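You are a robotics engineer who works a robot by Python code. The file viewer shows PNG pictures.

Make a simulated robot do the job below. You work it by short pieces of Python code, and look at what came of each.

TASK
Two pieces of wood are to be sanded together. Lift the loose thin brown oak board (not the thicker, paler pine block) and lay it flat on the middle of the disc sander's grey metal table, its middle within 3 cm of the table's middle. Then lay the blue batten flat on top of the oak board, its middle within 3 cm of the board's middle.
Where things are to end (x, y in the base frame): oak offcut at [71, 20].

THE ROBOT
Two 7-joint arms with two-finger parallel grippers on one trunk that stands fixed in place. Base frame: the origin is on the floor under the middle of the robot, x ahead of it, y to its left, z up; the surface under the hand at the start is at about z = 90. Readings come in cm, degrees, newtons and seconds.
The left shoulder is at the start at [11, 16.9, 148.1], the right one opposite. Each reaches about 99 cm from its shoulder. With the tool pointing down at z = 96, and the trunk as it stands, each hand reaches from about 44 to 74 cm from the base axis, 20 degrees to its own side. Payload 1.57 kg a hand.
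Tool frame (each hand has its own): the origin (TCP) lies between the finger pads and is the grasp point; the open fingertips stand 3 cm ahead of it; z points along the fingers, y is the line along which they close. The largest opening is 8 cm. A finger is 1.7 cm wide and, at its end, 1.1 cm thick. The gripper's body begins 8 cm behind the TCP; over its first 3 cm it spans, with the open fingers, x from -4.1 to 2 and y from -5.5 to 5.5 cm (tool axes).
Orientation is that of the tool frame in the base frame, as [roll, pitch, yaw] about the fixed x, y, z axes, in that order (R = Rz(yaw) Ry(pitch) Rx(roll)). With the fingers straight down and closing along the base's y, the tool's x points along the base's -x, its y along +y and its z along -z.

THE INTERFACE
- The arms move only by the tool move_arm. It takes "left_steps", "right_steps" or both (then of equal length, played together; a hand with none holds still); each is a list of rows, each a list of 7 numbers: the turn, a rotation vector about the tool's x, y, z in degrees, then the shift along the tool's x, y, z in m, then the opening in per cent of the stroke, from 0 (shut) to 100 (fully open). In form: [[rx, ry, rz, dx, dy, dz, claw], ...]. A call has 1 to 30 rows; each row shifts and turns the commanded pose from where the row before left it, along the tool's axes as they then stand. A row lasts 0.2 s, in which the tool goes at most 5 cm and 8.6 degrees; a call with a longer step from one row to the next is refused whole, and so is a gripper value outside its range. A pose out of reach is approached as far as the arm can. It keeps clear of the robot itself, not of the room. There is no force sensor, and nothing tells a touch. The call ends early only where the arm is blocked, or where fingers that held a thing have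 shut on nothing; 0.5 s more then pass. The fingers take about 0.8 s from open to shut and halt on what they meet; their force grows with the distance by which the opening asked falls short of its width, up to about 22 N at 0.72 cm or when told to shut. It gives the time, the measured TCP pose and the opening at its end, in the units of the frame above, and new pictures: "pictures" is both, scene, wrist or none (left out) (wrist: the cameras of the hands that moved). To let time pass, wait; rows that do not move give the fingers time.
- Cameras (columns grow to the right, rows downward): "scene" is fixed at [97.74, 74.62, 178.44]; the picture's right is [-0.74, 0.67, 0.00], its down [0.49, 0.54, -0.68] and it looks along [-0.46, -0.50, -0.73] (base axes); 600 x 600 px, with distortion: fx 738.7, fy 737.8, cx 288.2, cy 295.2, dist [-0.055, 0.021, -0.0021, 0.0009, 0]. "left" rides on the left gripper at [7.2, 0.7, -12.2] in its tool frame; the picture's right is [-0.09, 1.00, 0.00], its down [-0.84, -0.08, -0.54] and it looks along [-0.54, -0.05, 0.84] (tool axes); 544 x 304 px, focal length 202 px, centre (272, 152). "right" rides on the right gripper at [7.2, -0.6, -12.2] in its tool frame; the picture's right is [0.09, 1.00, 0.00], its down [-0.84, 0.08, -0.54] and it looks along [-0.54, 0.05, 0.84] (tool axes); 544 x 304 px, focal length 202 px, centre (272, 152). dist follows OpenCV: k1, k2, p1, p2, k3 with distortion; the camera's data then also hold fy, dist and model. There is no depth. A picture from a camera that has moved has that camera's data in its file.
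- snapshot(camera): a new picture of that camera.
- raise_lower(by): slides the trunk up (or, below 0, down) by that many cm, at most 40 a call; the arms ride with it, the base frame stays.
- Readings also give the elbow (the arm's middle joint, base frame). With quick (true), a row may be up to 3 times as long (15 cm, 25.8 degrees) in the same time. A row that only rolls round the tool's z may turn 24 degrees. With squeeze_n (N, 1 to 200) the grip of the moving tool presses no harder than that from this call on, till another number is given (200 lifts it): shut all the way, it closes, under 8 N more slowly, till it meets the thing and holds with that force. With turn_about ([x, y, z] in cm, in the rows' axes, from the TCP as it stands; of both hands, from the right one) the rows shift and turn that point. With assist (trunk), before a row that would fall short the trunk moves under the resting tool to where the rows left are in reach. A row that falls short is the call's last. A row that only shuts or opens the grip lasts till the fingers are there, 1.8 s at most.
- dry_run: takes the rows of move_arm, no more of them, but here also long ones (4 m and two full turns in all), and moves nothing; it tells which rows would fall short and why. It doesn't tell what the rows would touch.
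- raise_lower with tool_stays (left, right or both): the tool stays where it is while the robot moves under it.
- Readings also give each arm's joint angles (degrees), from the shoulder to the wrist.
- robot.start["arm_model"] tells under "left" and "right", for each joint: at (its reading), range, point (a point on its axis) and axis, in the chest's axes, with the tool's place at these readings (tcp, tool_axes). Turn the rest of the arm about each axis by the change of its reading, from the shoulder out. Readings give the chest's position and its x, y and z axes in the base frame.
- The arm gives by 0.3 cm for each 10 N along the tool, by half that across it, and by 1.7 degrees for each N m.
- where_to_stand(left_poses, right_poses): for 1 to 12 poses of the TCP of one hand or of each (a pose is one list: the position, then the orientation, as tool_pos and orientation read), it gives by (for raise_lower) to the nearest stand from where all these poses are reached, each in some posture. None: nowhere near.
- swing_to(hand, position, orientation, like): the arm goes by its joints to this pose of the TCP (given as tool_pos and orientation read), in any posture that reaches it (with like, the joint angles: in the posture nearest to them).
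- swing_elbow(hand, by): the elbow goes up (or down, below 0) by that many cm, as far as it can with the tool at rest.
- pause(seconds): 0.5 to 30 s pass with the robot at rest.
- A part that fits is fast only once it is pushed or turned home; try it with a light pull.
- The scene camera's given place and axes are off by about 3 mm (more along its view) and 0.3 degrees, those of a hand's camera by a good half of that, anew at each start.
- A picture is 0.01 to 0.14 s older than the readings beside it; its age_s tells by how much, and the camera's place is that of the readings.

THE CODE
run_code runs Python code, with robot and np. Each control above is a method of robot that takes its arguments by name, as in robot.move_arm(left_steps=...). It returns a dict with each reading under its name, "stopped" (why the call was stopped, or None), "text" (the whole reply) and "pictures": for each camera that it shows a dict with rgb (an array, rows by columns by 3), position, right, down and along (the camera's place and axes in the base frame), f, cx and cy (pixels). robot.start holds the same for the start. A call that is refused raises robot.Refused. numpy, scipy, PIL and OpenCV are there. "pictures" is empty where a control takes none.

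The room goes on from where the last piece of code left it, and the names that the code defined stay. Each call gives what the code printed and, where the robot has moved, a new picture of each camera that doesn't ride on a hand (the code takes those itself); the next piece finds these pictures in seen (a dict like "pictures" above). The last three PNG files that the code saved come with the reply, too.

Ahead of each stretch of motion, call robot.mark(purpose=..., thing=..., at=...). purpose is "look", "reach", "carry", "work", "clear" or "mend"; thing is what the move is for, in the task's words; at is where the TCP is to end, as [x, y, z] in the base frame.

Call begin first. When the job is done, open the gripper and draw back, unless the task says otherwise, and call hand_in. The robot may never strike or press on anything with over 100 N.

Request:
begin()

```text
The code runs in /workdir/runs/start0.
time: 0.0
left_tool_pos: [29.13, 71.44, 119.77]
left_orientation: [-179.9, 0.0, -179.9]
left_gripper_width: 8.01
left_joint angles: [108.4, 35.5, -23.4, 3.4, 13.3, -38.2, -57.0]
left_elbow: [18.6, 54.67, 142.91]
right_tool_pos: [59.19, 5.08, 122.1]
right_orientation: [-179.9, -0.1, 179.9]
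right_gripper_width: 8.01
right_joint angles: [28.9, 37.4, -32.7, 5.2, 22.9, -39.5, 46.2]
right_elbow: [45.6, -8.71, 144.14]
trunk travel left (down, up): [-79.5, 9.5]
chest position: [0.37, 0.18, 139.54]
chest axes: [[1.0, 0.0, -0.0023], [0.0, 1.0, -0.0017], [0.0023, 0.0017, 1.0]]
at 0 s; pictures: scene
```

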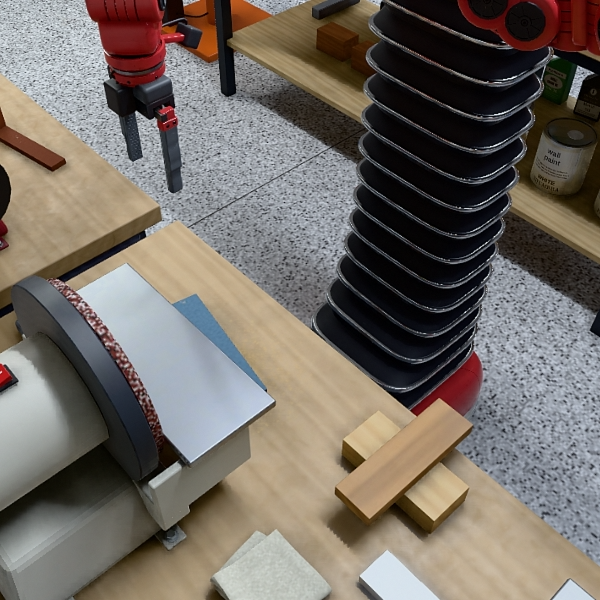

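```python
from PIL import Image
import cv2
print(robot.start.keys())
print(robot.start['text'])
P={}
for c in ['scene','left','right']:
    r=robot.snapshot(camera=c)
    p=r['pictures'][c]; P[c]=p
    print(c,{k:v for k,v in p.items() if k!='rgb'})
    im=Image.fromarray(p['rgb']); im=im.resize((im.width*2,im.height*2),Image.LANCZOS); im.save(f'{c}0.png')
print(robot.start['arm_model'])
```

```text
dict_keys(['stopped', 'text', 'time', 'left_tool_pos', 'left_orientation', 'left_gripper_width', 'left_joint angles', 'left_elbow', 'right_tool_pos', 'right_orientation', 'right_gripper_width', 'right_joint angles', 'right_elbow', 'trunk travel left (down, up)', 'chest position', 'chest axes', 'pictures', 'arm_model'])
time: 0.0
left_tool_pos: [29.13, 71.44, 119.77]
left_orientation: [-179.9, 0.0, -179.9]
left_gripper_width: 8.01
left_joint angles: [108.4, 35.5, -23.4, 3.4, 13.3, -38.2, -57.0]
left_elbow: [18.6, 54.67, 142.91]
right_tool_pos: [59.19, 5.08, 122.1]
right_orientation: [-179.9, -0.1, 179.9]
right_gripper_width: 8.01
right_joint angles: [28.9, 37.4, -32.7, 5.2, 22.9, -39.5, 46.2]
right_elbow: [45.6, -8.71, 144.14]
trunk travel left (down, up): [-79.5, 9.5]
chest position: [0.37, 0.18, 139.54]
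chest axes: [[1.0, 0.0, -0.0023], [0.0, 1.0, -0.0017], [0.0023, 0.0017, 1.0]]
scene {'position': array([ 97.74,  74.62, 178.44]), 'right': array([-0.74  ,  0.6726,  0.    ]), 'down': array([ 0.4925,  0.5419, -0.6809]), 'along': array([-0.458 , -0.5039, -0.7323]), 'f': 738.7, 'cx': 288.2, 'cy': 295.2, 'fy': 737.8, 'dist': array([-0.055 ,  0.021 , -0.0021,  0.0009,  0.    ]), 'model': 'radial', 'age_s': 0.034}
left {'position': array([ 21.93,  72.15, 131.86]), 'right': array([ 0.0916,  0.9958, -0.001 ]), 'down': array([ 0.8375, -0.0764,  0.541 ]), 'along': array([ 0.5386, -0.0504, -0.841 ]), 'f': 201.5, 'cx': 272.0, 'cy': 152.0, 'age_s': 0.022}
right {'position': array([ 51.99,   4.49, 134.19]), 'right': array([-9.110e-02,  9.958e-01,  2.000e-04]), 'down': array([0.8381, 0.0766, 0.54  ]), 'along': array([ 0.5378,  0.0494, -0.8416]), 'f': 201.5, 'cx': 272.0, 'cy': 152.0, 'age_s': 0.029}
{'left': {'at': [108.42, 35.54, -23.44, 3.43, 13.35, -38.19, -57.02], 'range': [[-141.0, 141.0], [-24.0, 37.0], [-36.0, 36.0], [-17.0, 37.0], [-164.0, 164.0], [-39.0, 39.0], [-172.0, 172.0]], 'point': [[10.66, 16.68, 8.61], [7.92, 25.05, -6.43], [6.74, 35.81, -3.26], [18.03, 54.74, 3.25], [20.86, 59.13, 5.67], [28.54, 70.99, 2.11], [28.56, 71.01, -3.89]], 'axis': [[-0.0023, -0.0017, 1.0], [2.8462, 0.9481, 0.0081], [0.1765, -0.5464, 1.9158], [3.4798, -1.789, -0.8308], [-0.4923, -0.7626, -0.4197], [2.5191, -1.6291, 0.0056], [-0.0038, -0.0024, 1.0]], 'slides': [False, False, False, False, False, False, False], 'tcp': [28.62, 71.04, -19.39], 'tool_axes': [[-1.0, -0.0015, -0.0038], [-0.0016, 1.0, 0.0024], [0.0038, 0.0024, -1.0]]}, 'right': {'at': [28.86, 37.36, -32.68, 5.24, 22.88, -39.49, 46.21], 'range': [[-141.0, 141.0], [-24.0, 37.0], [-36.0, 36.0], [-17.0, 37.0], [-164.0, 164.0], [-39.0, 39.0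], [-172.0, 172.0]], 'point': [[10.66, -17.19, 8.55], [18.62, -21.54, -6.03], [28.72, -23.56, -2.02], [45.31, -9.17, 4.5], [48.8, -5.52, 7.27], [58.58, 4.67, 4.39], [58.6, 4.68, -1.61]], 'axis': [[0.0023, 0.0017, -1.0], [-1.4481, -2.6273, -0.0078], [0.6628, -0.3598, -1.8523], [2.1422, -3.0892, 1.3667], [0.6066, 0.6333, 0.4806], [2.1655, -2.0762, 0.0024], [0.0036, 0.0026, -1.0]], 'slides': [False, False, False, False, False, False, False], 'tcp': [58.65, 4.72, -17.11], 'tool_axes': [[-1.0, 0.0, -0.0036], [0.0, 1.0, 0.0026], [0.0036, 0.0026, -1.0]]}}
at 0 s; pictures: scene0.png, left0.png, right0.png
```

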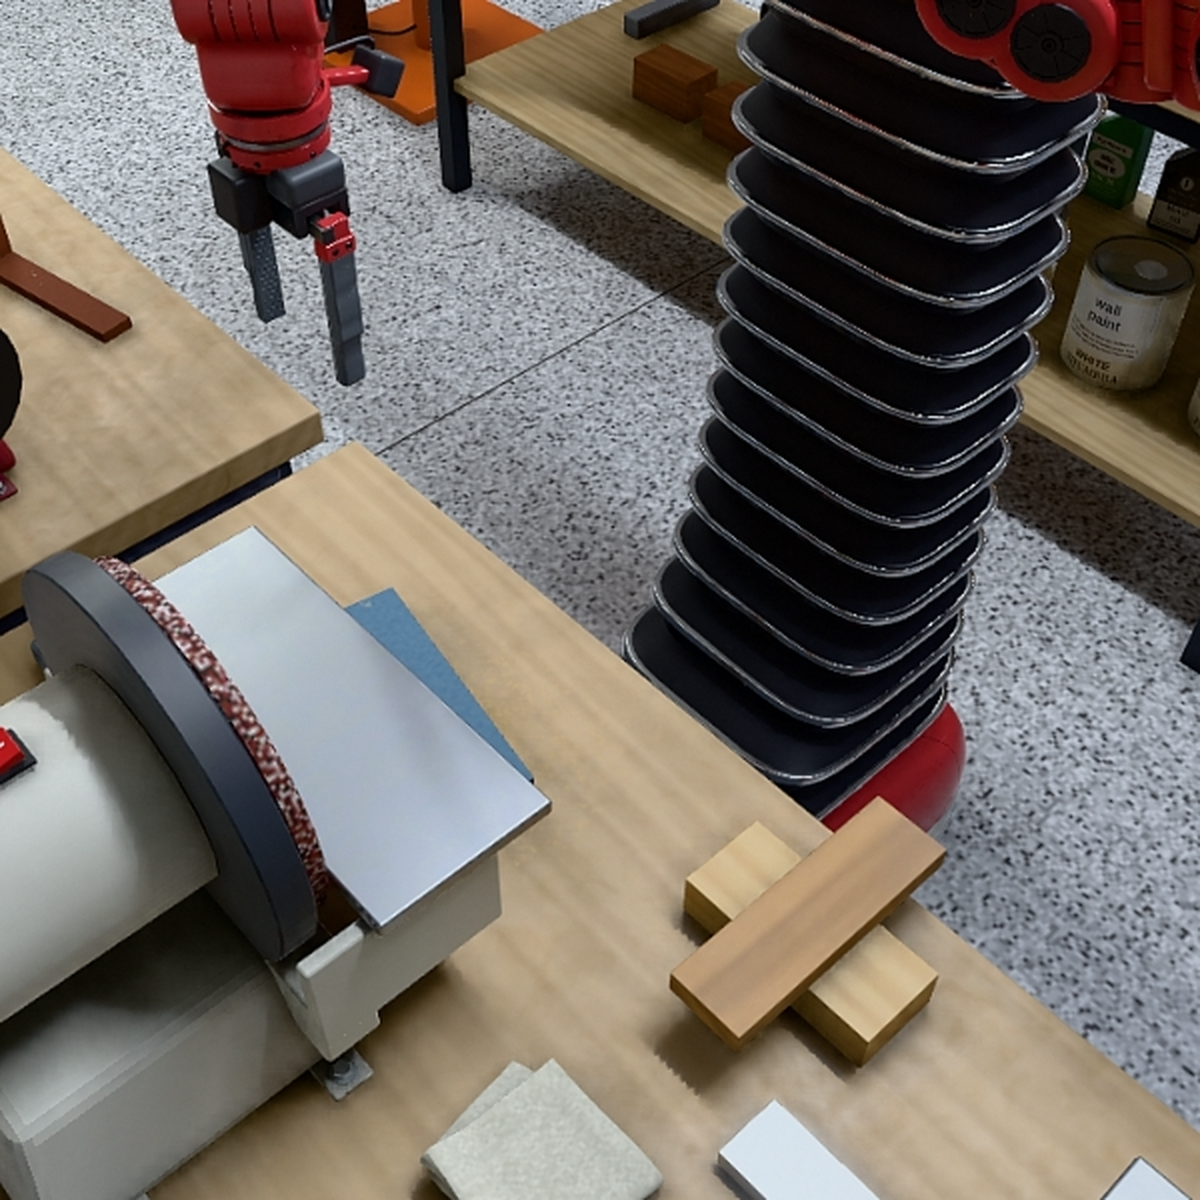

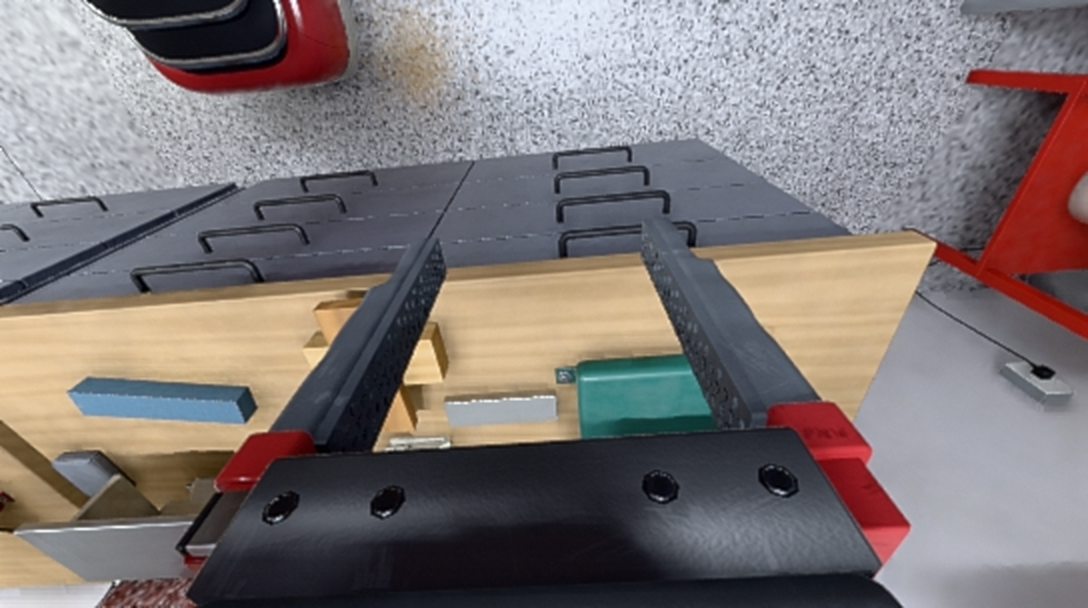

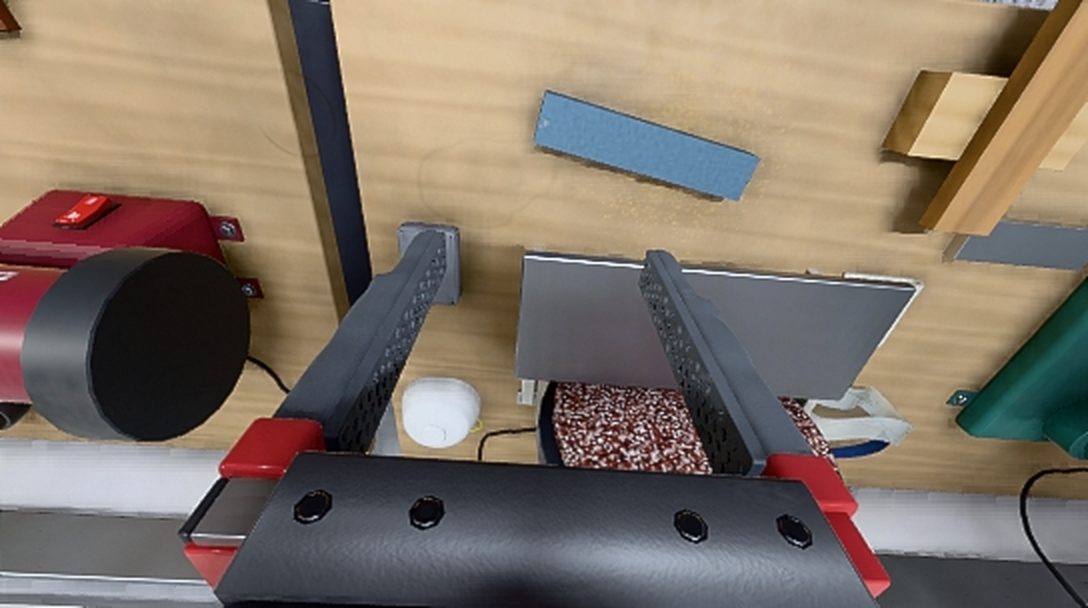

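```python
from PIL import ImageDraw
def crop(p,box,s,name,pts=None,grid=20):
    im=Image.fromarray(p['rgb']).crop(box); im=im.resize((im.width*s,im.height*s),Image.BICUBIC)
    d=ImageDraw.Draw(im)
    for x in range((box[0]//grid+1)*grid,box[2],grid):
        X=(x-box[0]+.5)*s; d.line([X,0,X,8],fill=(255,255,0)); d.text((X+2,8),str(x),fill=(255,255,0))
    for y in range((box[1]//grid+1)*grid,box[3],grid):
        Y=(y-box[1]+.5)*s; d.line([0,Y,8,Y],fill=(255,255,0)); d.text((10,Y-4),str(y),fill=(255,255,0))
    if pts is not None:
        for u,v in pts:
            X=(u-box[0]+.5)*s;Y=(v-box[1]+.5)*s
            d.ellipse([X-3,Y-3,X+3,Y+3],outline=(0,255,0))
    im.save(name)
def ray(p,uv):
    u,v=uv
    if 'dist' in p:
        K=np.array([[p['f'],0,p['cx']],[0,p['fy'],p['cy']],[0,0,1]])
        x,y=cv2.undistortPoints(np.array([[[u,v]]],float),K,np.array(p['dist']))[0,0]
    else:
        x=(u-p['cx'])/p['f'];y=(v-p['cy'])/p['f']
    d=x*np.array(p['right'])+y*np.array(p['down'])+np.array(p['along'])
    return np.array(p['position']),d/np.linalg.norm(d)
def onz(p,uv,z):
    o,d=ray(p,uv); return o+d*(z-o[2])/d[2]
def proj(p,X):
    q=np.array(X,float)-p['position']; c=np.array([q@p['right'],q@p['down'],q@p['along']])
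    if 'dist' in p:
        K=np.array([[p['f'],0,p['cx']],[0,p['fy'],p['cy']],[0,0,1]])
        return cv2.projectPoints(c[None],np.zeros(3),np.zeros(3),K,np.array(p['dist']))[0][0,0]
    return np.array([p['cx']+p['f']*c[0]/c[2],p['cy']+p['f']*c[1]/c[2]])
def tri(*obs):
    A=np.zeros((3,3));b=np.zeros(3);R=[]
    for p,uv in obs:
        o,d=ray(p,uv);M=np.eye(3)-np.outer(d,d);A+=M;b+=M@o;R.append((o,M))
    X=np.linalg.solve(A,b)
    return X.round(2),[round(float(np.linalg.norm(M@(X-o))),2) for o,M in R]
crop(P['scene'],(320,380,490,550),6,'a.png')
crop(P['right'],(250,20,544,220),4,'b.png')
crop(P['left'],(0,130,290,304),4,'c.png')
```

```text
at 0 s; pictures: a.png, b.png, c.png
```

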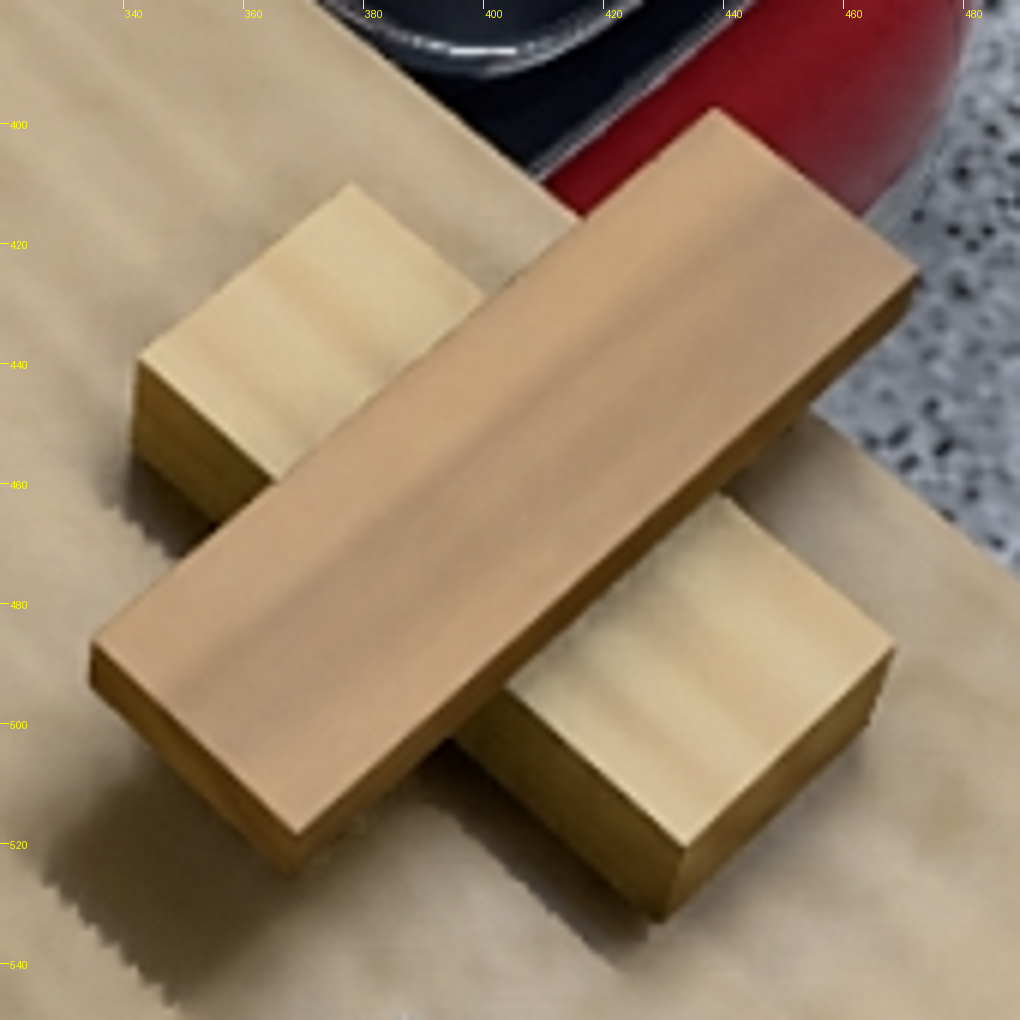

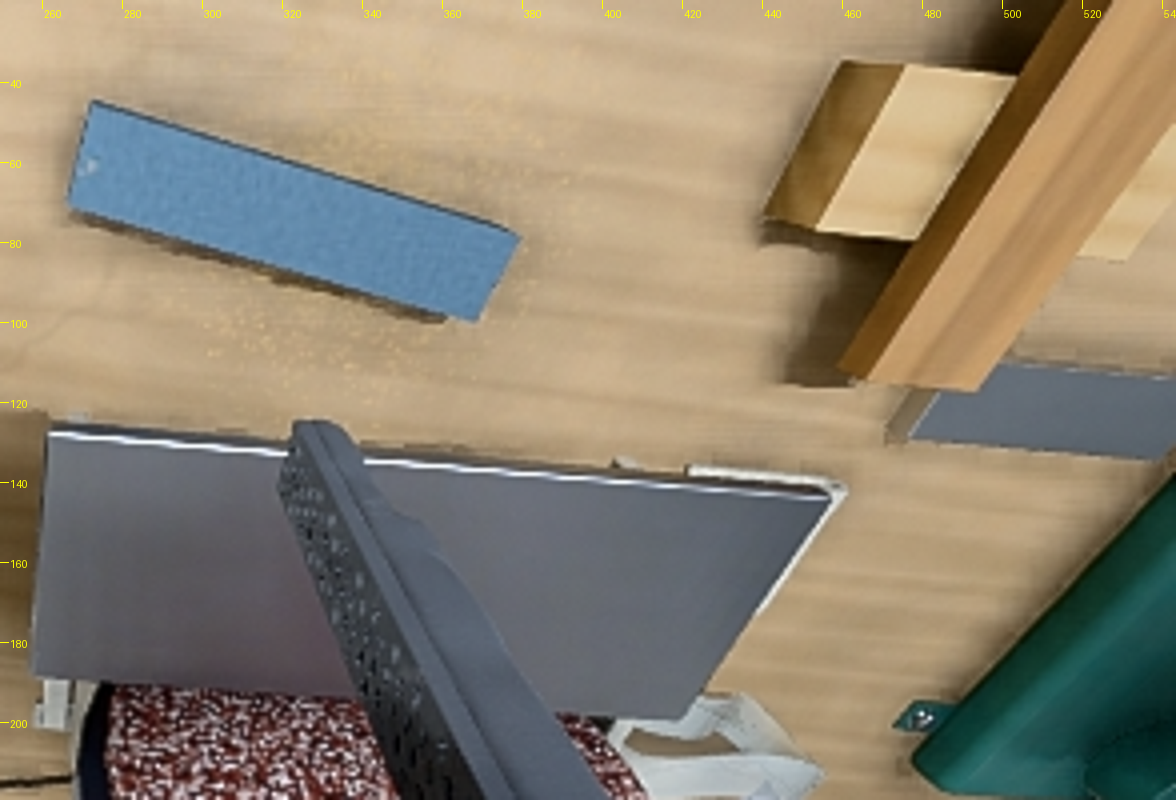

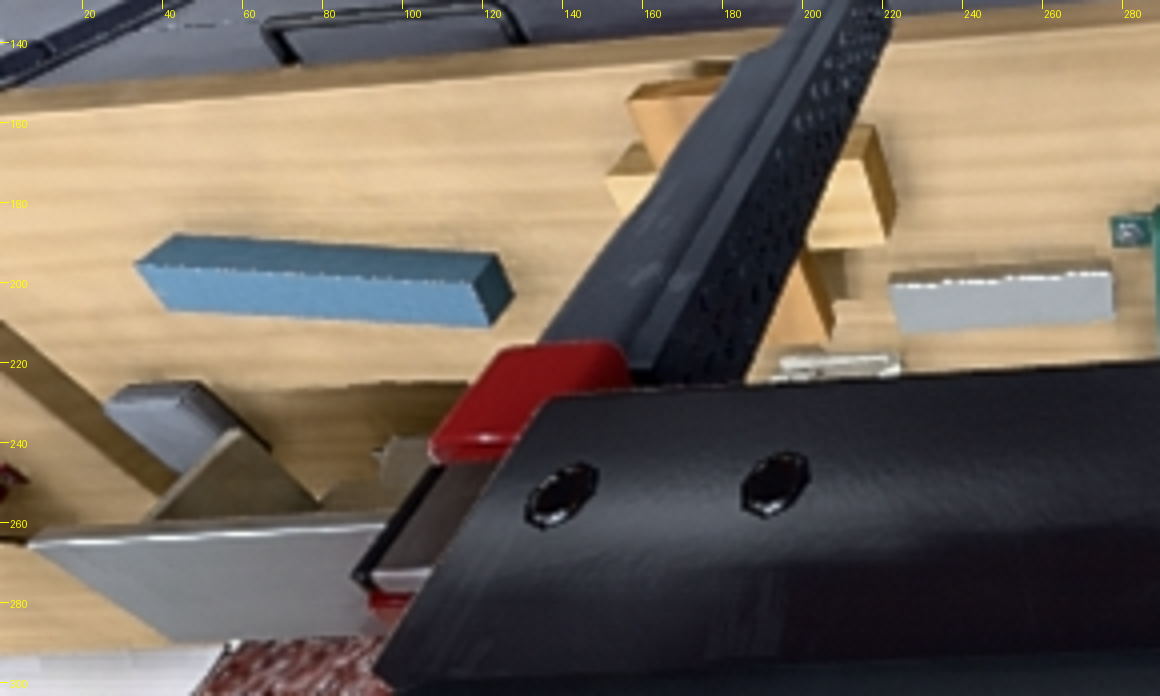

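```python
S=P['scene'];L=P['left'];Rr=P['right']
a=lambda x,y:(320+x/6-.5,380+y/6-.5)
b=lambda x,y:(250+x/4-.5,20+y/4-.5)
c=lambda x,y:(x/4-.5,130+y/4-.5)
s2=lambda x,y:(x/2-.5,y/2-.5)
print('oak far-right top',tri((S,a(93,640)),(Rr,b(866,379))))
print('oak far-left top',tri((S,a(297,836)),(Rr,b(977,390)),(L,c(830,343))))
print('oak near-right top',tri((S,a(716,106)),(L,c(627,100))))
print('oak far-right bottom',tri((S,a(90,684)),(Rr,b(838,366))))
print('pine near-right top',tri((S,a(351,181)),(Rr,b(905,65)),(L,c(607,177))))
print('pine far-right top',tri((S,a(138,357)),(Rr,b(817,230))))
print('pine far-right bot',tri((S,a(131,450)),(Rr,b(764,217))))
print('pine far-left top',tri((S,a(685,847)),(Rr,b(1128,261)),(L,c(886,245))))
print('batten near-right top',tri((S,s2(392,587)),(Rr,b(92,101)),(L,c(137,264))))
print('batten near-left top',tri((Rr,b(521,236)),(L,c(472,284))))
print('batten far-left top',tri((Rr,b(477,321)),(L,c(491,327))))
print('batten far-right top',tri((Rr,b(68,207)),(L,c(168,309))))
print('table near-right',tri((S,s2(253,526)),(Rr,b(49,432)),(L,c(29,544))))
print('table near-left',tri((S,s2(550,802)),(Rr,b(832,497))))
print('table far-left',tri((S,s2(380,925)),(Rr,b(682,719))))
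print('table far-right',tri((Rr,b(33,675)),(L,c(172,642))))
for z in (94,95,96):
    print(z,[onz(S,a(*q),z).round(2) for q in [(93,640),(297,836),(920,271),(716,106)]])
crop(S,(0,240,300,560),4,'a.png')
```

```text
oak far-right top (array([63.72, 45.35, 95.63]), [0.32, 0.32])
oak far-left top (array([63.68, 51.06, 95.72]), [0.34, 0.32, 0.28])
oak near-right top (array([43.48, 45.3 , 95.67]), [0.18, 0.18])
oak far-right bottom (array([63.73, 45.39, 93.79]), [0.32, 0.32])
pine near-right top (array([50.24, 40.23, 93.56]), [0.31, 0.42, 0.26])
pine far-right top (array([57.3 , 40.41, 93.69]), [0.32, 0.32])
pine far-right bot (array([57.42, 40.54, 90.  ]), [0.35, 0.35])
pine far-left top (array([57.18, 56.05, 93.79]), [0.33, 0.37, 0.4])
batten near-right top (array([54.99,  5.09, 92.79]), [0.39, 0.41, 0.13])
batten near-left top (array([59.06, 26.4 , 92.84]), [0.26, 0.26])
batten far-left top (array([63.32, 25.64, 92.92]), [0.33, 0.33])
batten far-right top (array([59.61,  4.  , 92.83]), [0.4, 0.4])
table near-right (array([ 65.17,   4.35, 105.99]), [0.43, 0.5, 0.24])
table near-left (array([ 65.42,  36.15, 105.99]), [0.34, 0.34])
table far-left (array([ 77.9 ,  36.01, 106.13]), [0.33, 0.33])
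table far-right (array([ 77.68,   4.11, 106.22]), [0.33, 0.33])
94 [array([62.75, 44.9 , 94.  ]), array([62.8 , 50.87, 94.  ]), array([42.58, 50.92, 94.  ]), array([42.49, 44.89, 94.  ])]
95 [array([63.16, 45.25, 95.  ]), array([63.22, 51.15, 95.  ]), array([43.24, 51.2 , 95.  ]), array([43.14, 45.25, 95.  ])]
96 [array([63.58, 45.6 , 96.  ]), array([63.63, 51.43, 96.  ]), array([43.89, 51.49, 96.  ]), array([43.8, 45.6, 96. ])]
at 0 s; pictures: a.png
```

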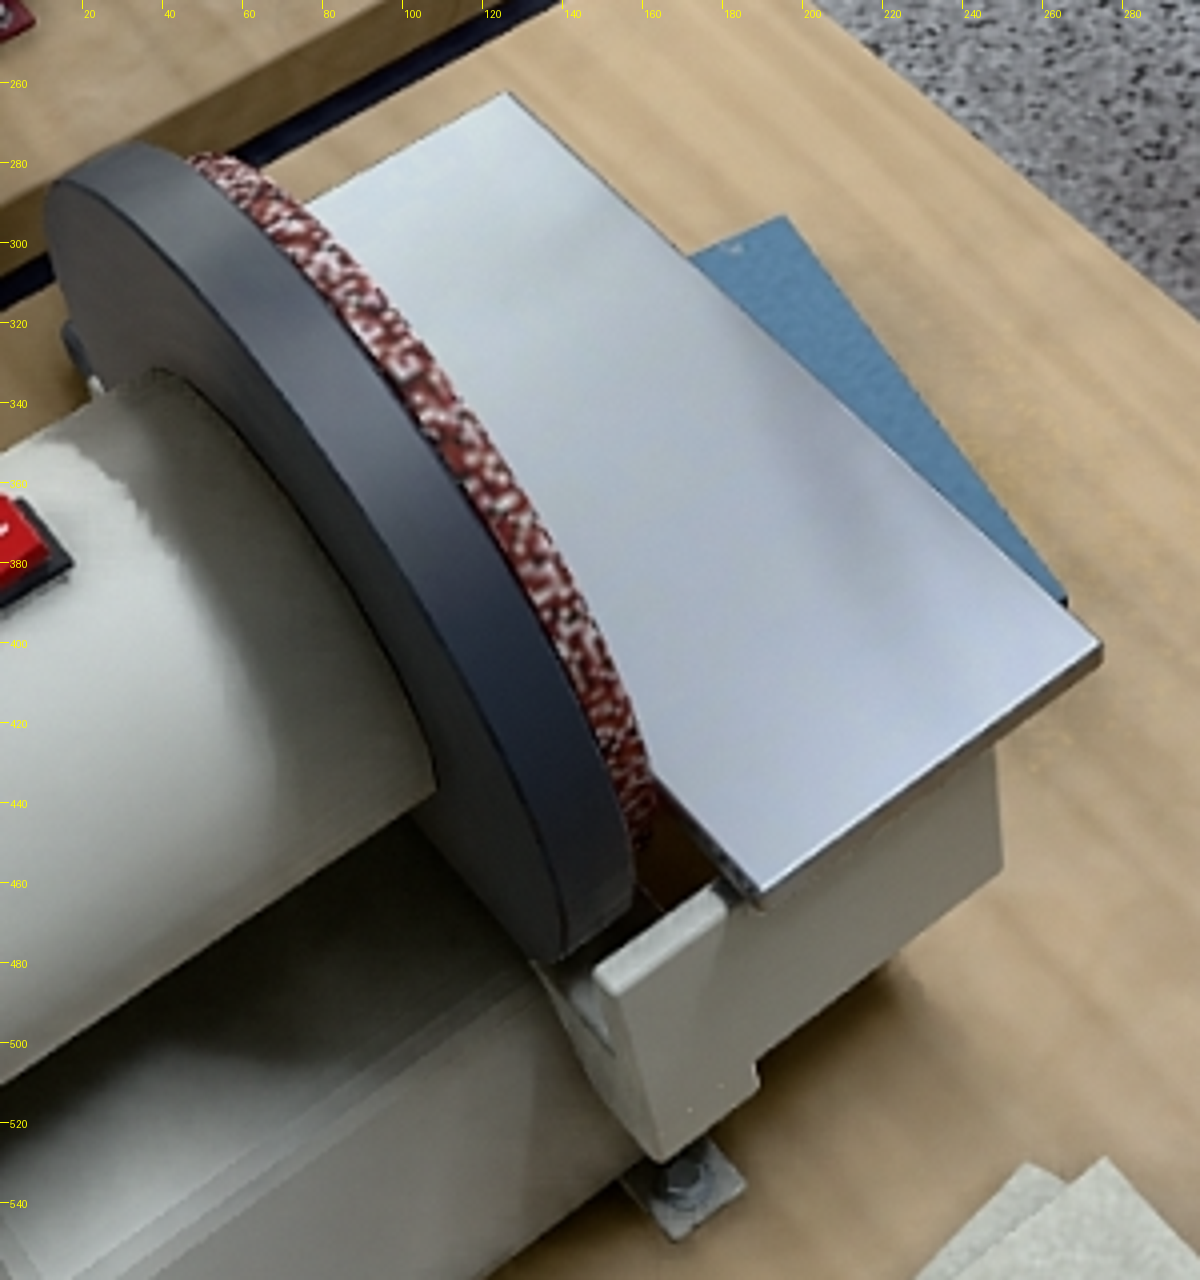

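```python
def wts(**k):
    try:
        r=robot.where_to_stand(**k); print(k,'->',r['text'])
    except Exception as e: print('ERR',e)
wts(left_poses=[[53.6,48.3,97.1,180,0,180]])
wts(left_poses=[[71.3,20.15,109.4,180,0,90]])
wts(left_poses=[[53.6,48.3,97.1,180,0,180],[71.3,20.15,109.4,180,0,90],[71.3,20.15,116,180,0,90]])
wts(left_poses=[[53.6,48.3,97.1,180,0,180],[71.3,20.15,109.4,180,0,90],[71.3,20.15,118,180,0,90],[59.25,15.3,93.6,180,0,79.7]])
wts(right_poses=[[59.25,15.3,93.6,180,0,-100.3]])
wts(right_poses=[[71.3,20.15,111.5,180,0,-90]])
wts(right_poses=[[59.25,15.3,93.6,180,0,-100.3],[71.3,20.15,111.5,180,0,-90],[71.3,20.15,118,180,0,-90]])
# disc outline
def onx(p,uv,x):
    o,d=ray(p,uv); return o+d*(x-o[0])/d[0]
e=lambda x,y:(x/4-.5,240+y/4-.5)
for q in [(215,153),(260,175),(310,212),(400,310),(500,460),(580,600),(630,705),(655,790)]:
    print(onx(S,e(*q),78.2).round(1))
for q in [(112,685),(105,750),(560,715),(620,745),(645,790)]:
    print(onx(Rr,b(*q),78.2).round(1))
```

```text
{'left_poses': [[53.6, 48.3, 97.1, 180, 0, 180]]} -> by: 0.0
{'left_poses': [[71.3, 20.15, 109.4, 180, 0, 90]]} -> by: -10.0
{'left_poses': [[53.6, 48.3, 97.1, 180, 0, 180], [71.3, 20.15, 109.4, 180, 0, 90], [71.3, 20.15, 116, 180, 0, 90]]} -> by: 0.0
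{'left_poses': [[53.6, 48.3, 97.1, 180, 0, 180], [71.3, 20.15, 109.4, 180, 0, 90], [71.3, 20.15, 118, 180, 0, 90], [59.25, 15.3, 93.6, 180, 0, 79.7]]} -> by: 0.0
{'right_poses': [[59.25, 15.3, 93.6, 180, 0, -100.3]]} -> by: -20.0
{'right_poses': [[71.3, 20.15, 111.5, 180, 0, -90]]} -> by: None
{'right_poses': [[59.25, 15.3, 93.6, 180, 0, -100.3], [71.3, 20.15, 111.5, 180, 0, -90], [71.3, 20.15, 118, 180, 0, -90]]} -> by: None
[ 78.2  13.2 118.3]
[ 78.2  16.3 119.8]
[ 78.2  19.3 120.7]
[ 78.2  23.7 120.4]
[ 78.2  27.6 117.8]
[ 78.2  30.4 114.4]
[ 78.2  32.  111.1]
[ 78.2  32.3 107.2]
[ 78.2   7.9 106.4]
[ 78.2   7.5 110.4]
[ 78.2  29.6 106.4]
[ 78.2  31.6 108.1]
[ 78.2  31.2 110.7]
at 0 s; pictures: scene
```

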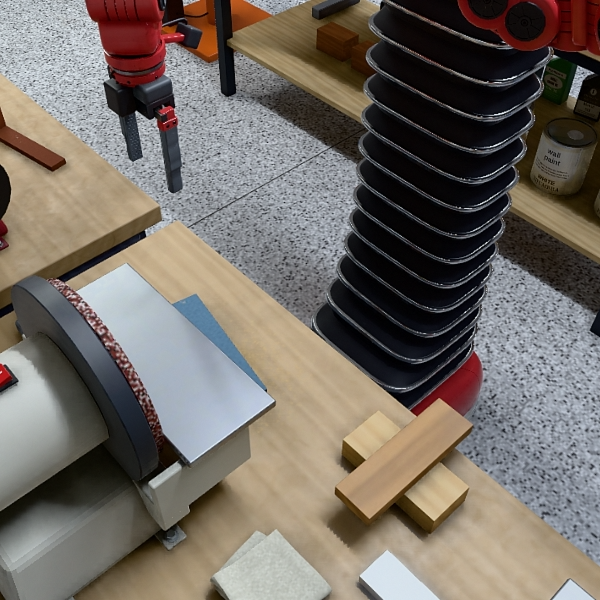

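```python
from scipy.spatial.transform import Rotation as Ro, Slerp
def RM(o): return Ro.from_euler('xyz',o,degrees=True).as_matrix()
st=robot.start
pr=np.array(st['right_tool_pos']);Rt=RM(st['right_orientation'])
pts=[proj(S,pr+Rt@np.array([x,y,z])) for x in(-4.1,2) for y in(-5.5,5.5) for z in(-8,-11)]+[proj(S,pr+Rt@np.array([0,y,3])) for y in (-4,4)]
crop(S,(80,0,220,210),6,'a.png',pts)
def toolray(p,uv,pos,R):
    o,d=ray(p,uv); return R.T@(o-pos),R.T@d
for q in [(295,453),(805,480),(213,606),(880,606),(180,535),(218,470),(888,585),(858,510),(250,420),(830,460)]:
    o,d=toolray(Rr,s2(*q),pr,Rt)
    print(q,[(o+d*(x-o[0])/d[0]).round(1) for x in (2,1,0)])
```

```text
(295, 453) [array([ 2. , -3.7, -8.4]), array([ 1. , -4.3, -7.7]), array([ 0. , -4.9, -6.9])]
(805, 480) [array([ 2. ,  3.9, -8.3]), array([ 1. ,  4.7, -7.6]), array([ 0. ,  5.6, -6.9])]
(213, 606) [array([  2. ,  -3.6, -10.2]), array([ 1. , -4.2, -9.9]), array([ 0. , -4.8, -9.5])]
(880, 606) [array([  2. ,   3.9, -10. ]), array([ 1. ,  4.7, -9.6]), array([ 0. ,  5.6, -9.2])]
(180, 535) [array([ 2. , -4.4, -9.5]), array([ 1. , -5.2, -9.1]), array([ 0. , -5.9, -8.6])]
(218, 470) [array([ 2. , -4.6, -8.7]), array([ 1. , -5.3, -8. ]), array([ 0. , -6.1, -7.4])]
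(888, 585) [array([ 2. ,  4.2, -9.8]), array([ 1. ,  5.1, -9.3]), array([ 0. ,  6. , -8.9])]
(858, 510) [array([ 2. ,  4.4, -8.8]), array([ 1. ,  5.4, -8.1]), array([ 0. ,  6.4, -7.5])]
(250, 420) [array([ 2. , -4.7, -7.8]), array([ 1. , -5.4, -7. ]), array([ 0. , -6.2, -6.2])]
(830, 460) [array([ 2. ,  4.5, -7.9]), array([ 1. ,  5.5, -7.1]), array([ 0. ,  6.5, -6.3])]
at 0 s; pictures: a.png
```

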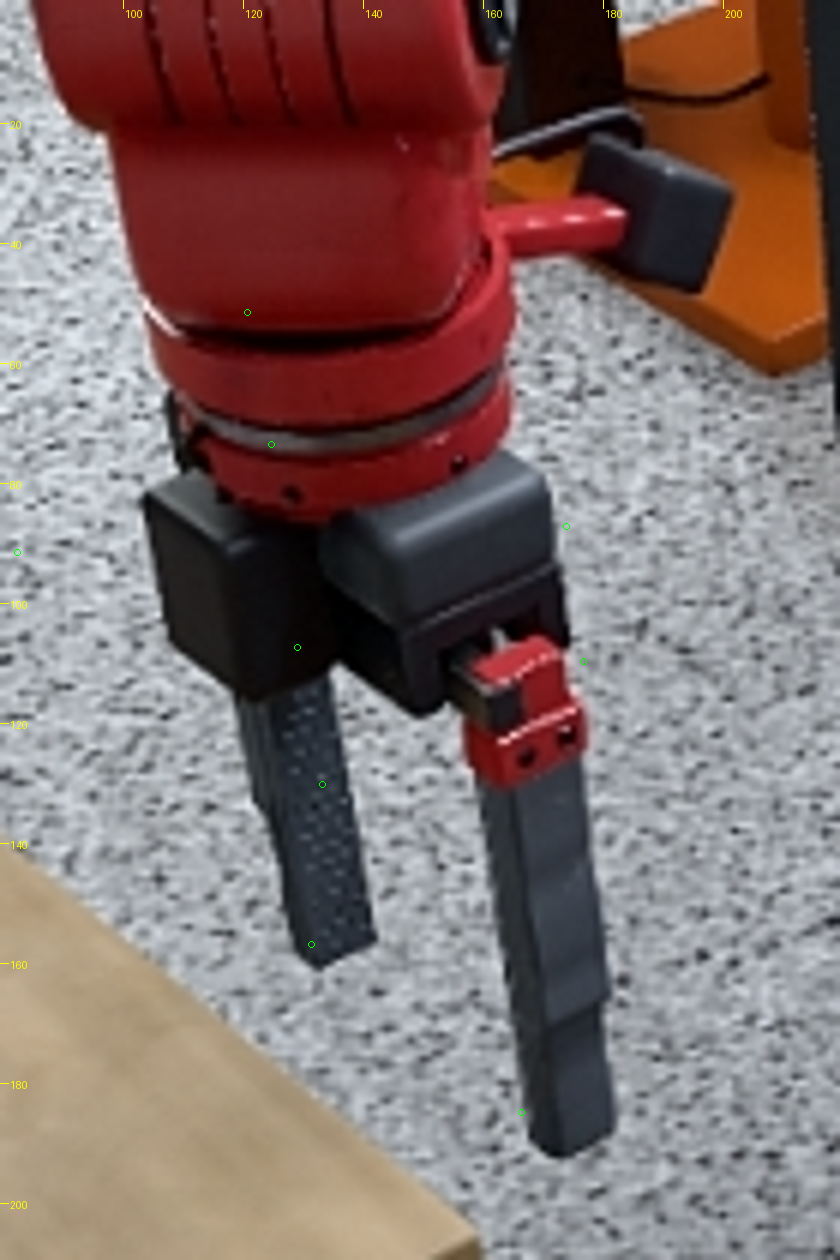

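```python
from scipy.interpolate import BSpline
state=dict(robot.start)
def pose(h): return np.array(state[h+'_tool_pos'],float),RM(state[h+'_orientation'])
def down(yaw): return RM([180,0,yaw])
def to_rows(p0,R0,seq):
    rows=[]
    for p,R,g in seq:
        rv=Ro.from_matrix(R0.T@R).as_rotvec(degrees=True); d=R0.T@(np.array(p)-p0)/100
        rows.append([*map(float,rv),*map(float,d),float(g)]); p0=np.array(p,float);R0=R
    return rows
def curve(ctrl,n,ease=0.3):
    ctrl=np.array(ctrl,float);k=min(2,len(ctrl)-1)
    t=np.r_[[0]*k,np.linspace(0,1,len(ctrl)-k+1),[1]*k]
    D=BSpline(t,ctrl,k)(np.linspace(0,1,1001)); s=np.r_[0,np.cumsum(np.linalg.norm(np.diff(D,axis=0),axis=1))]
    tt=(np.arange(n)+.5)/n; v=np.sin(np.clip(np.minimum(tt,1-tt)/ease,0,1)*np.pi/2); u=np.cumsum(v)/v.sum()
    return np.stack([np.interp(u*s[-1],s,D[:,i]) for i in range(3)],1),u
def sm(x): x=np.clip(x,0,1); return x*x*(3-2*x)
def rots(R0,R1,u): return Slerp([0,1],Ro.from_matrix([R0,R1]))(np.clip(u,0,1)).as_matrix()
def go(**k):
    r=robot.move_arm(**k); state.update({a:b for a,b in r.items() if a!='pictures'}); print(r['text']); return r
def mx(rows):
    A=np.array(rows); return len(A),np.linalg.norm(A[:,:3],axis=1).max().round(1),(np.linalg.norm(A[:,3:6],axis=1).max()*100).round(1)
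p0,R0=pose('left')
seq=[([53.6,48.3,104],down(180),100),([53.6,48.3,97.2],down(180),100),([53.6,48.3,112],down(180),0),([62,32,115],down(120),0),([71,20.1,113],down(90),0),([71,20.1,109.5],down(90),0),([71,20.1,114],down(90),100),([59,15.3,114],down(80),80),([59.2,15.3,93.6],down(80),80),([58.5,15.3,114],down(80),0),([71,20.1,115],down(90),0),([71,20.1,111.5],down(90),0),([71,20.1,118],down(90),80),([58,24,122],down(90),80)]
r=robot.dry_run(left_steps=to_rows(p0,R0,seq)); print(r['text']); print(r.keys())
pR,RR=pose('right')
r=robot.dry_run(right_steps=to_rows(pR,RR,[([55,-14,122],RR,100)])); print(r['text'])
```

```text
left hand would fall short: row 1, 2, 3, 4, 5, 6, 7, 8, 9, 10, 11, 12, 13, 14 (row 1: joint 3, 6 at its end (1 is at the shoulder); short by 22.0 cm and 0.0 degrees; no clear posture reaches the last pose from here; it does with the tool turned by [21.0, -21.0, 0.0] degrees about the base axes; with assist the robot looks for a place from which the rows are in reach)
dict_keys(['stopped', 'text', 'left hand would fall short', 'pictures'])
right hand would fall short: row 1 (row 1: joint 2, 6 at its end (1 is at the shoulder); short by 18.4 cm and 0.0 degrees; no clear posture reaches the last pose from here; it does with the tool turned by [21.0, -21.0, 0.0] degrees about the base axes; with assist the robot looks for a place from which the rows are in reach)
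at 0 s; pictures: scene
```

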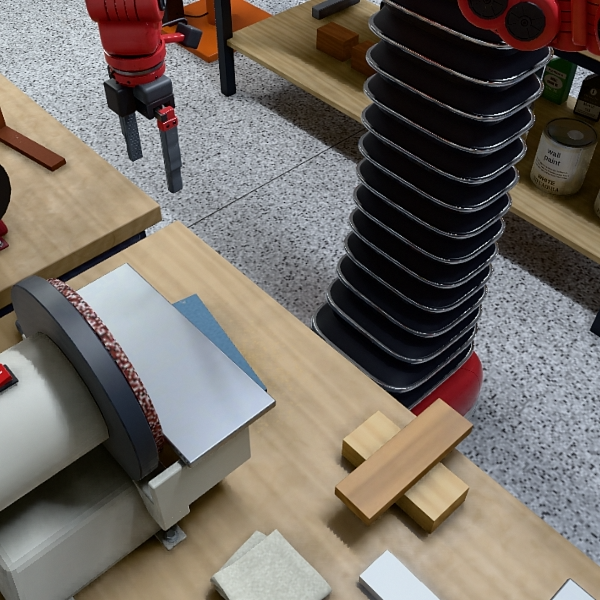

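```python
from scipy.optimize import least_squares, minimize
AM=robot.start['arm_model']
C0=np.array(robot.start['chest position']);CA=np.array(robot.start['chest axes']).T
def rodr(w):
    t=np.linalg.norm(w)
    if t<1e-12: return np.eye(3)
    k=w/t;K=np.array([[0,-k[2],k[1]],[k[2],0,-k[0]],[-k[1],k[0],0]]);return np.eye(3)+np.sin(t)*K+(1-np.cos(t))*K@K
MM={h:{k:np.array(v) for k,v in AM[h].items()} for h in AM}
def fk(h,q,dz=0,all=False):
    m=MM[h];R=np.eye(3);t=np.zeros(3);pts=[]
    for i in range(7):
        p=m['point'][i]; pts.append(R@p+t)
        Q=rodr(m['axis'][i]*np.radians(q[i]-m['at'][i]))
        t=t+R@(p-Q@p);R=R@Q
    W=lambda x:C0+[0,0,dz]+CA@x
    P_=W(R@m['tcp']+t);R_=CA@R@m['tool_axes'].T
    return (P_,R_,np.array([W(x) for x in pts])) if all else (P_,R_)
print(fk('left',AM['left']['at'],all=True))
def best(h,p,R,dz=0,q0=None):
    m=MM[h];g=np.linalg.norm(m['axis'],axis=1);lo,hi=m['range'].T
    q0=m['at'] if q0 is None else np.array(q0)
    def eq(x):
        P_,R_=fk(h,x[:7]/g,dz);return np.r_[P_-p,Ro.from_matrix(R_@R.T).as_rotvec()*30]
    r=minimize(lambda x:-x[7],np.r_[q0*g,0],jac=lambda x:np.r_[np.zeros(7),-1],constraints=[{'type':'eq','fun':eq},{'type':'ineq','fun':lambda x:np.r_[x[:7]-lo*g-x[7],hi*g-x[:7]-x[7]]}],method='SLSQP',options={'maxiter':80,'ftol':1e-4})
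    return (r.x[:7]/g).round(1),round(r.x[7],1),round(float(np.abs(eq(r.x)).max()),2)
for p,R,g in seq:
    print(p,[best('left',np.array(p),R,dz) for dz in (0,5)])
```

```text
(array([ 28.945403,  71.187037, 119.963406]), array([[-1.00000874e+00, -1.59448000e-03,  1.50000000e-03],
       [-1.50646000e-03,  1.00000408e+00,  7.00000000e-04],
       [-1.49745000e-03,  7.03680000e-04, -1.00001282e+00]]), array([[ 11.049803,  16.874637, 148.097126],
       [  8.275211,  25.219069, 133.049199],
       [  7.102502,  35.984458, 136.203621],
       [ 18.407475,  54.925525, 142.655473],
       [ 21.243041,  59.319639, 145.061501],
       [ 28.914853,  71.173587, 141.463675],
       [ 28.921053,  71.183387, 135.463595]]))
[53.6, 48.3, 104] [(array([ 76.5,  32. , -28.5,  -3.4,   5.1, -26.6, -20.6]), np.float64(15.0), 0.0), (array([ 71. ,  29.4, -24.7,  -4.1,  -1.3, -24.2, -21.3]), np.float64(22.7), 0.0)]
[53.6, 48.3, 97.2] [(array([ 69.1,  28.5, -23.2,  -4.1,  -3.5, -23.6, -21.6]), np.float64(25.5), 0.0), (array([ 64.1,  25.8, -19.1,  -3.1,  -8.5, -22.5, -23.2]), np.float64(33.7), 0.0)]
[53.6, 48.3, 112] [(array([ 85.6,  35.2, -33.3,   0.3,  14.3, -32.4, -18.1]), np.float64(5.5), 0.0), (array([ 80.1,  33.4, -30.6,  -2.4,   8.9, -28.5, -20. ]), np.float64(10.8), 0.0)]
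[62, 32, 115] [(array([ 67.6,  35.5, -33.7,   2.5,  15.8, -35.3, -56.6]), np.float64(4.6), 0.0), (array([ 63.1,  34.3, -32. ,  -0.7,  11.7, -30.9, -59.1]), np.float64(8.0), 0.0)]
[71, 20.1, 113] [(array([ 21. ,  25.6, -13.2,  15.2,  -8.9, -46.2, -91.8]), np.float64(-21.5), 0.0), (array([ 24.1,  30.7, -13.9,   1.6,   0.9, -32.7, -86.1]), np.float64(19.0), 0.0)]
[71, 20.1, 109.5] [(array([ -3.4,  31.5,   6.4,   0.9,  -1. , -32.7, -99.4]), np.float64(16.6), 0.0), (array([ 20.7,  29.3, -11.5,   1.5,  -0.8, -31.3, -87.7]), np.float64(23.1), 0.0)]
[71, 20.1, 114] [(array([ 31.9,  30.4, -19.5,   6.7,   0.8, -39.3, -82.6]), np.float64(-0.8), 0.0), (array([  -5.1,   31. ,    7.6,    1.5,   -0.8,  -33. , -100.2]), np.float64(18.0), 0.0)]
[59, 15.3, 114] [(array([ 680. ,  159.5,   37.4,   72.8,  133.2,   13. , -273.3]), np.float64(-539.0), 0.0), (array([ 133.5,  -31.4,  -22.1,   -6.3, -183.5,  -38.6, -100.5]), np.float64(-4617669112806675.0), 2.47)]
[59.2, 15.3, 93.6] [(array([  37.6,  129.3,  -35.7,   17.5,  296.8,  -36.7, -117.4]), np.float64(-276.9), 0.0), (array([ 51.3, 129.6, -36.8,   7.7, 302.7, -30.6, -95.7]), np.float64(-277.8), 0.0)]
[58.5, 15.3, 114] [(array([496.9,  87.6, -20.3,  83.8, 175.3, -39.4, -99.7]), np.float64(-5682196811452464.0), 1.28), (array([ 132.8,   88.8,  -22. ,   -6.3,  175.5,  -37.7, -103.7]), np.float64(-68144930324252.5), 2.61)]
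[71, 20.1, 115] [(array([ 28.7,  32.5, -16.8,   3.6,   4.5, -36.9, -83.8]), np.float64(6.4), 0.0), (array([  4.7,  32.3,   0.4,  -0.5,  -0.1, -31.6, -95.5]), np.float64(14.1), 0.0)]
[71, 20.1, 111.5] [(array([ 26.3,  25.6, -17.2,  13.5, -10.1, -44.2, -89.5]), np.float64(-15.5), 0.0), (array([ 23. ,  30.1, -13.2,   1.5,   0.1, -32.1, -86.6]), np.float64(20.8), 0.0)]
[71, 20.1, 118] [(array([ 10.1,  35.1,  -3.4,   0. ,   1.8, -35. , -93. ]), np.float64(5.8), 0.0), (array([ 21. ,  25.6, -13.2,  15.2,  -8.9, -46.2, -91.8]), np.float64(-21.5), 0.0)]
[58, 24, 122] [(array([   6.4,   43.5,    3.8,  -13.6,   -5. ,  -25.3, -100.9]), np.float64(-19.5), 0.0), (array([ 66.1,  46.2, -36.9,  -4.2,  46.2, -30.2, -89.4]), np.float64(-27.7), 0.0)]
at 0 s; pictures: none, as the robot has not moved
```

```python
def ik6(h,p,R,q,dz=0,it=15):
    m=MM[h];q=np.array(q,float);idx=[0,1,3,4,5,6]
    for _ in range(it):
        Rr_=np.eye(3);t=np.zeros(3);ax=[];pt=[]
        for i in range(7):
            pp=m['point'][i]; pt.append(Rr_@pp+t); ax.append(Rr_@m['axis'][i])
            Q=rodr(m['axis'][i]*np.radians(q[i]-m['at'][i])); t=t+Rr_@(pp-Q@pp);Rr_=Rr_@Q
        T=Rr_@m['tcp']+t
        P_=C0+[0,0,dz]+CA@T;R_=CA@Rr_@m['tool_axes'].T
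        E=R@R_.T; e=np.r_[p-P_,Ro.from_matrix(E).as_rotvec()*30]
        if np.abs(e).max()<.01: return q,True
        ax=np.array(ax);pt=np.array(pt)
        J=np.r_[CA@np.cross(ax,T-pt).T,30*CA@ax.T][:,idx]*np.pi/180
        dq=J.T@np.linalg.solve(J@J.T+1e-4*np.eye(6),e); dq*=min(1,25/np.abs(dq*np.linalg.norm(m['axis'],axis=1)[idx]).max()); q[idx]+=dq
    return q,False
def marg(h,q):
    m=MM[h];lo,hi=m['range'].T;return np.minimum(q-lo,hi-q).min()
for q3 in (-33,-23,0):
    print('q3',q3,'cols r=',list(range(44,68,3)))
    for z in range(122,80,-4):
        out=[];q=np.array([70,30,q3,0,0,-30,-20.])
        for rr in range(44,68,3):
            q_,ok=ik6('left',np.array([11+rr*.8,16.9+rr*.6,z]),down(180),q,it=30)
            if ok:q=q_
            lo,hi=MM['left']['range'].T; mm=np.minimum(q_-lo,hi-q_);mm[2]=99
            out.append(f'{mm.min():5.1f}({mm.argmin()+1})' if ok else '    -   ')
        print(z,' '.join(out))
```

```text
q3 -33 cols r= [44, 47, 50, 53, 56, 59, 62, 65]
122 -15.6(2) -12.3(2)  -7.2(2)  -3.8(6)     -        -        -        -   
118 -12.5(2)  -9.9(2)  -6.0(2)  -0.1(2)     -        -        -        -   
114  -9.3(2)  -7.0(2)  -3.9(2)   0.9(2)     -        -        -        -   
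110  -5.9(2)  -3.9(2)  -1.2(2)   2.9(2)     -        -        -        -   
106  -2.4(2)  -0.6(2)   1.9(2)   5.7(2)     -        -        -        -   
102   1.2(2)   2.8(2)   5.2(2)   9.1(2)     -        -        -        -   
98   4.8(2)   6.4(2)   9.0(2)   8.7(6)     -        -        -        -   
94   7.7(4)  10.4(2)  13.3(2)     -        -        -        -        -   
90   9.4(4)  13.2(4)  11.5(6)     -        -        -        -        -   
86  11.8(4)  14.3(6)     -        -        -        -        -        -   
82  15.7(6)     -        -        -        -        -        -        -   
q3 -23 cols r= [44, 47, 50, 53, 56, 59, 62, 65]
122 -11.0(2)  -9.3(2)  -7.3(2)  -4.8(2)  -1.1(2)     -        -        -   
118  -8.8(2)  -7.3(2)  -5.5(2)  -3.3(2)  -0.3(2)     -        -        -   
114  -6.3(2)  -5.0(2)  -3.5(2)  -1.6(2)   1.1(2)  -0.0(6)     -        -   
110  -3.7(2)  -2.6(2)  -1.3(2)   0.5(2)   2.9(2)   2.3(6)     -        -   
106  -0.9(2)  -0.1(2)   1.1(2)   2.8(2)   5.1(2)   2.8(6)     -        -   
102   1.8(2)   2.6(2)   3.6(2)   5.2(2)   7.6(2)     -        -        -   
98   3.3(4)   5.3(2)   6.3(2)   7.9(2)  10.6(6)     -        -        -   
94   4.6(4)   7.3(4)   9.2(2)  11.0(2)   8.8(6)     -        -        -   
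90   6.1(4)   9.1(4)  12.3(2)  13.7(6)     -        -        -        -   
86   8.1(4)  11.4(4)  15.6(4)     -        -        -        -        -   
82  10.9(4)  15.0(4)  11.7(6)     -        -        -        -        -   
q3 0 cols r= [44, 47, 50, 53, 56, 59, 62, 65]
122  -7.9(2)  -6.7(2)  -5.4(2)  -4.0(2)  -2.2(2)   0.1(2)     -        -   
118  -6.0(2)  -5.1(2)  -3.9(2)  -2.6(2)  -1.0(2)   1.0(2)     -        -   
114  -4.0(2)  -3.2(2)  -2.3(2)  -1.1(2)   0.4(2)   2.3(2)   0.8(6)     -   
110  -1.8(2)  -1.2(2)  -0.4(2)   0.6(2)   2.0(2)   3.8(2)   2.5(6)     -   
106  -0.5(4)   0.9(2)   1.5(2)   2.5(2)   3.7(2)   5.5(2)     -        -   
102   0.2(4)   2.6(4)   3.6(2)   4.4(2)   5.7(2)   7.5(2)     -        -   
98   1.2(4)   3.6(4)   5.7(2)   6.5(2)   7.8(2)   9.9(2)     -        -   
94   2.5(4)   4.9(4)   7.6(4)   8.7(2)  10.1(2)   8.6(6)     -        -   
90   4.2(4)   6.7(4)   9.5(4)  11.1(2)  12.9(2)     -        -        -   
86   6.3(4)   8.9(4)  11.9(4)  13.9(2)     -        -        -        -   
82   8.9(4)  11.7(4)  15.3(4)  13.5(6)     -        -        -        -
at 0 s; pictures: none, as the robot has not moved
```

```python
p0,R0=pose('left')
pts,u=curve([p0,[45,65,111],[53.6,48.3,108],[53.6,48.3,103.5]],14)
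print(np.c_[pts,np.hypot(pts[:,0]-11,pts[:,1]-16.9)].round(1))
seq1=[(p,R,100) for p,R in zip(pts,rots(R0,down(180),u))]
rows1=to_rows(p0,R0,seq1);print(mx(rows1))
print(robot.dry_run(left_steps=rows1)['text'])
for dz in (5,7,9):
    s_=[([53.6,48.3,112],down(180),0),([62,32,115],down(120),0),([71,20.1,113],down(90),0),([71,20.1,109.5],down(90),0),([71,20.1,114],down(90),100),([59,15.3,113],down(80),80),([59.2,15.3,93.6],down(80),80),([58.7,15.3,111],down(80),0),([62,17,114],down(80),0),([71,20.1,115],down(90),0),([71,20.1,111.5],down(90),0),([71,20.1,118],down(90),80),([65,34,122],down(90),80)]
    sq=seq1+[([53.6,48.3,97.2],down(180),100)]+[(np.array(p)-[0,0,dz],R,g) for p,R,g in s_]
    print(dz,robot.dry_run(left_steps=to_rows(p0,R0,sq))['text'])
pR,RR=pose('right')
for end in ([64,-14,116],[64,-14,114]):
    pts,u=curve([pR,[63.5,-3,117],end],12)
    print(robot.dry_run(right_steps=to_rows(pR,RR,[(p,RR,100) for p in pts]))['text'])
```

```text
[[ 29.7  71.2 119.5  57.4]
 [ 31.3  70.5 118.6  57.3]
 [ 33.6  69.5 117.3  57.2]
 [ 36.4  68.  115.8  57.1]
 [ 39.3  66.4 114.3  57. ]
 [ 42.   64.6 112.9  56.9]
 [ 44.7  62.5 111.5  56.6]
 [ 47.1  60.  110.4  56.2]
 [ 49.1  57.1 109.6  55.4]
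 [ 50.7  54.  108.9  54.3]
 [ 52.2  51.1 107.7  53.5]
 [ 53.2  49.  105.9  53.1]
 [ 53.6  48.3 104.2  52.9]
 [ 53.6  48.3 103.5  52.9]]
(14, np.float64(0.0), np.float64(3.6))
left hand would fall short: row 12 (row 12: joint 3, 6 at its end (1 is at the shoulder); short by 2.0 cm and 0.0 degrees; another posture of the arm reaches the last pose; with assist the robot looks for a place from which the rows are in reach)
5 left hand would fall short: row 12, 16, 17, 18, 21, 22, 23, 24 (row 12: joint 3, 6 at its end (1 is at the shoulder); short by 2.0 cm and 0.0 degrees; another posture of the arm reaches the last pose; with assist the robot looks for a place from which the rows are in reach)
7 left hand would fall short: row 12, 17, 18, 21, 22, 23, 24, 25 (row 12: joint 3, 6 at its end (1 is at the shoulder); short by 2.0 cm and 0.0 degrees; another posture of the arm reaches the last pose; with assist the robot looks for a place from which the rows are in reach)
9 left hand would fall short: row 12, 17, 21, 22, 23, 24, 25 (row 12: joint 3, 6 at its end (1 is at the shoulder); short by 2.0 cm and 0.0 degrees; another posture of the arm reaches the last pose; with assist the robot looks for a place from which the rows are in reach)
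every row is in reach
every row is in reach
at 0 s; pictures: scene
```

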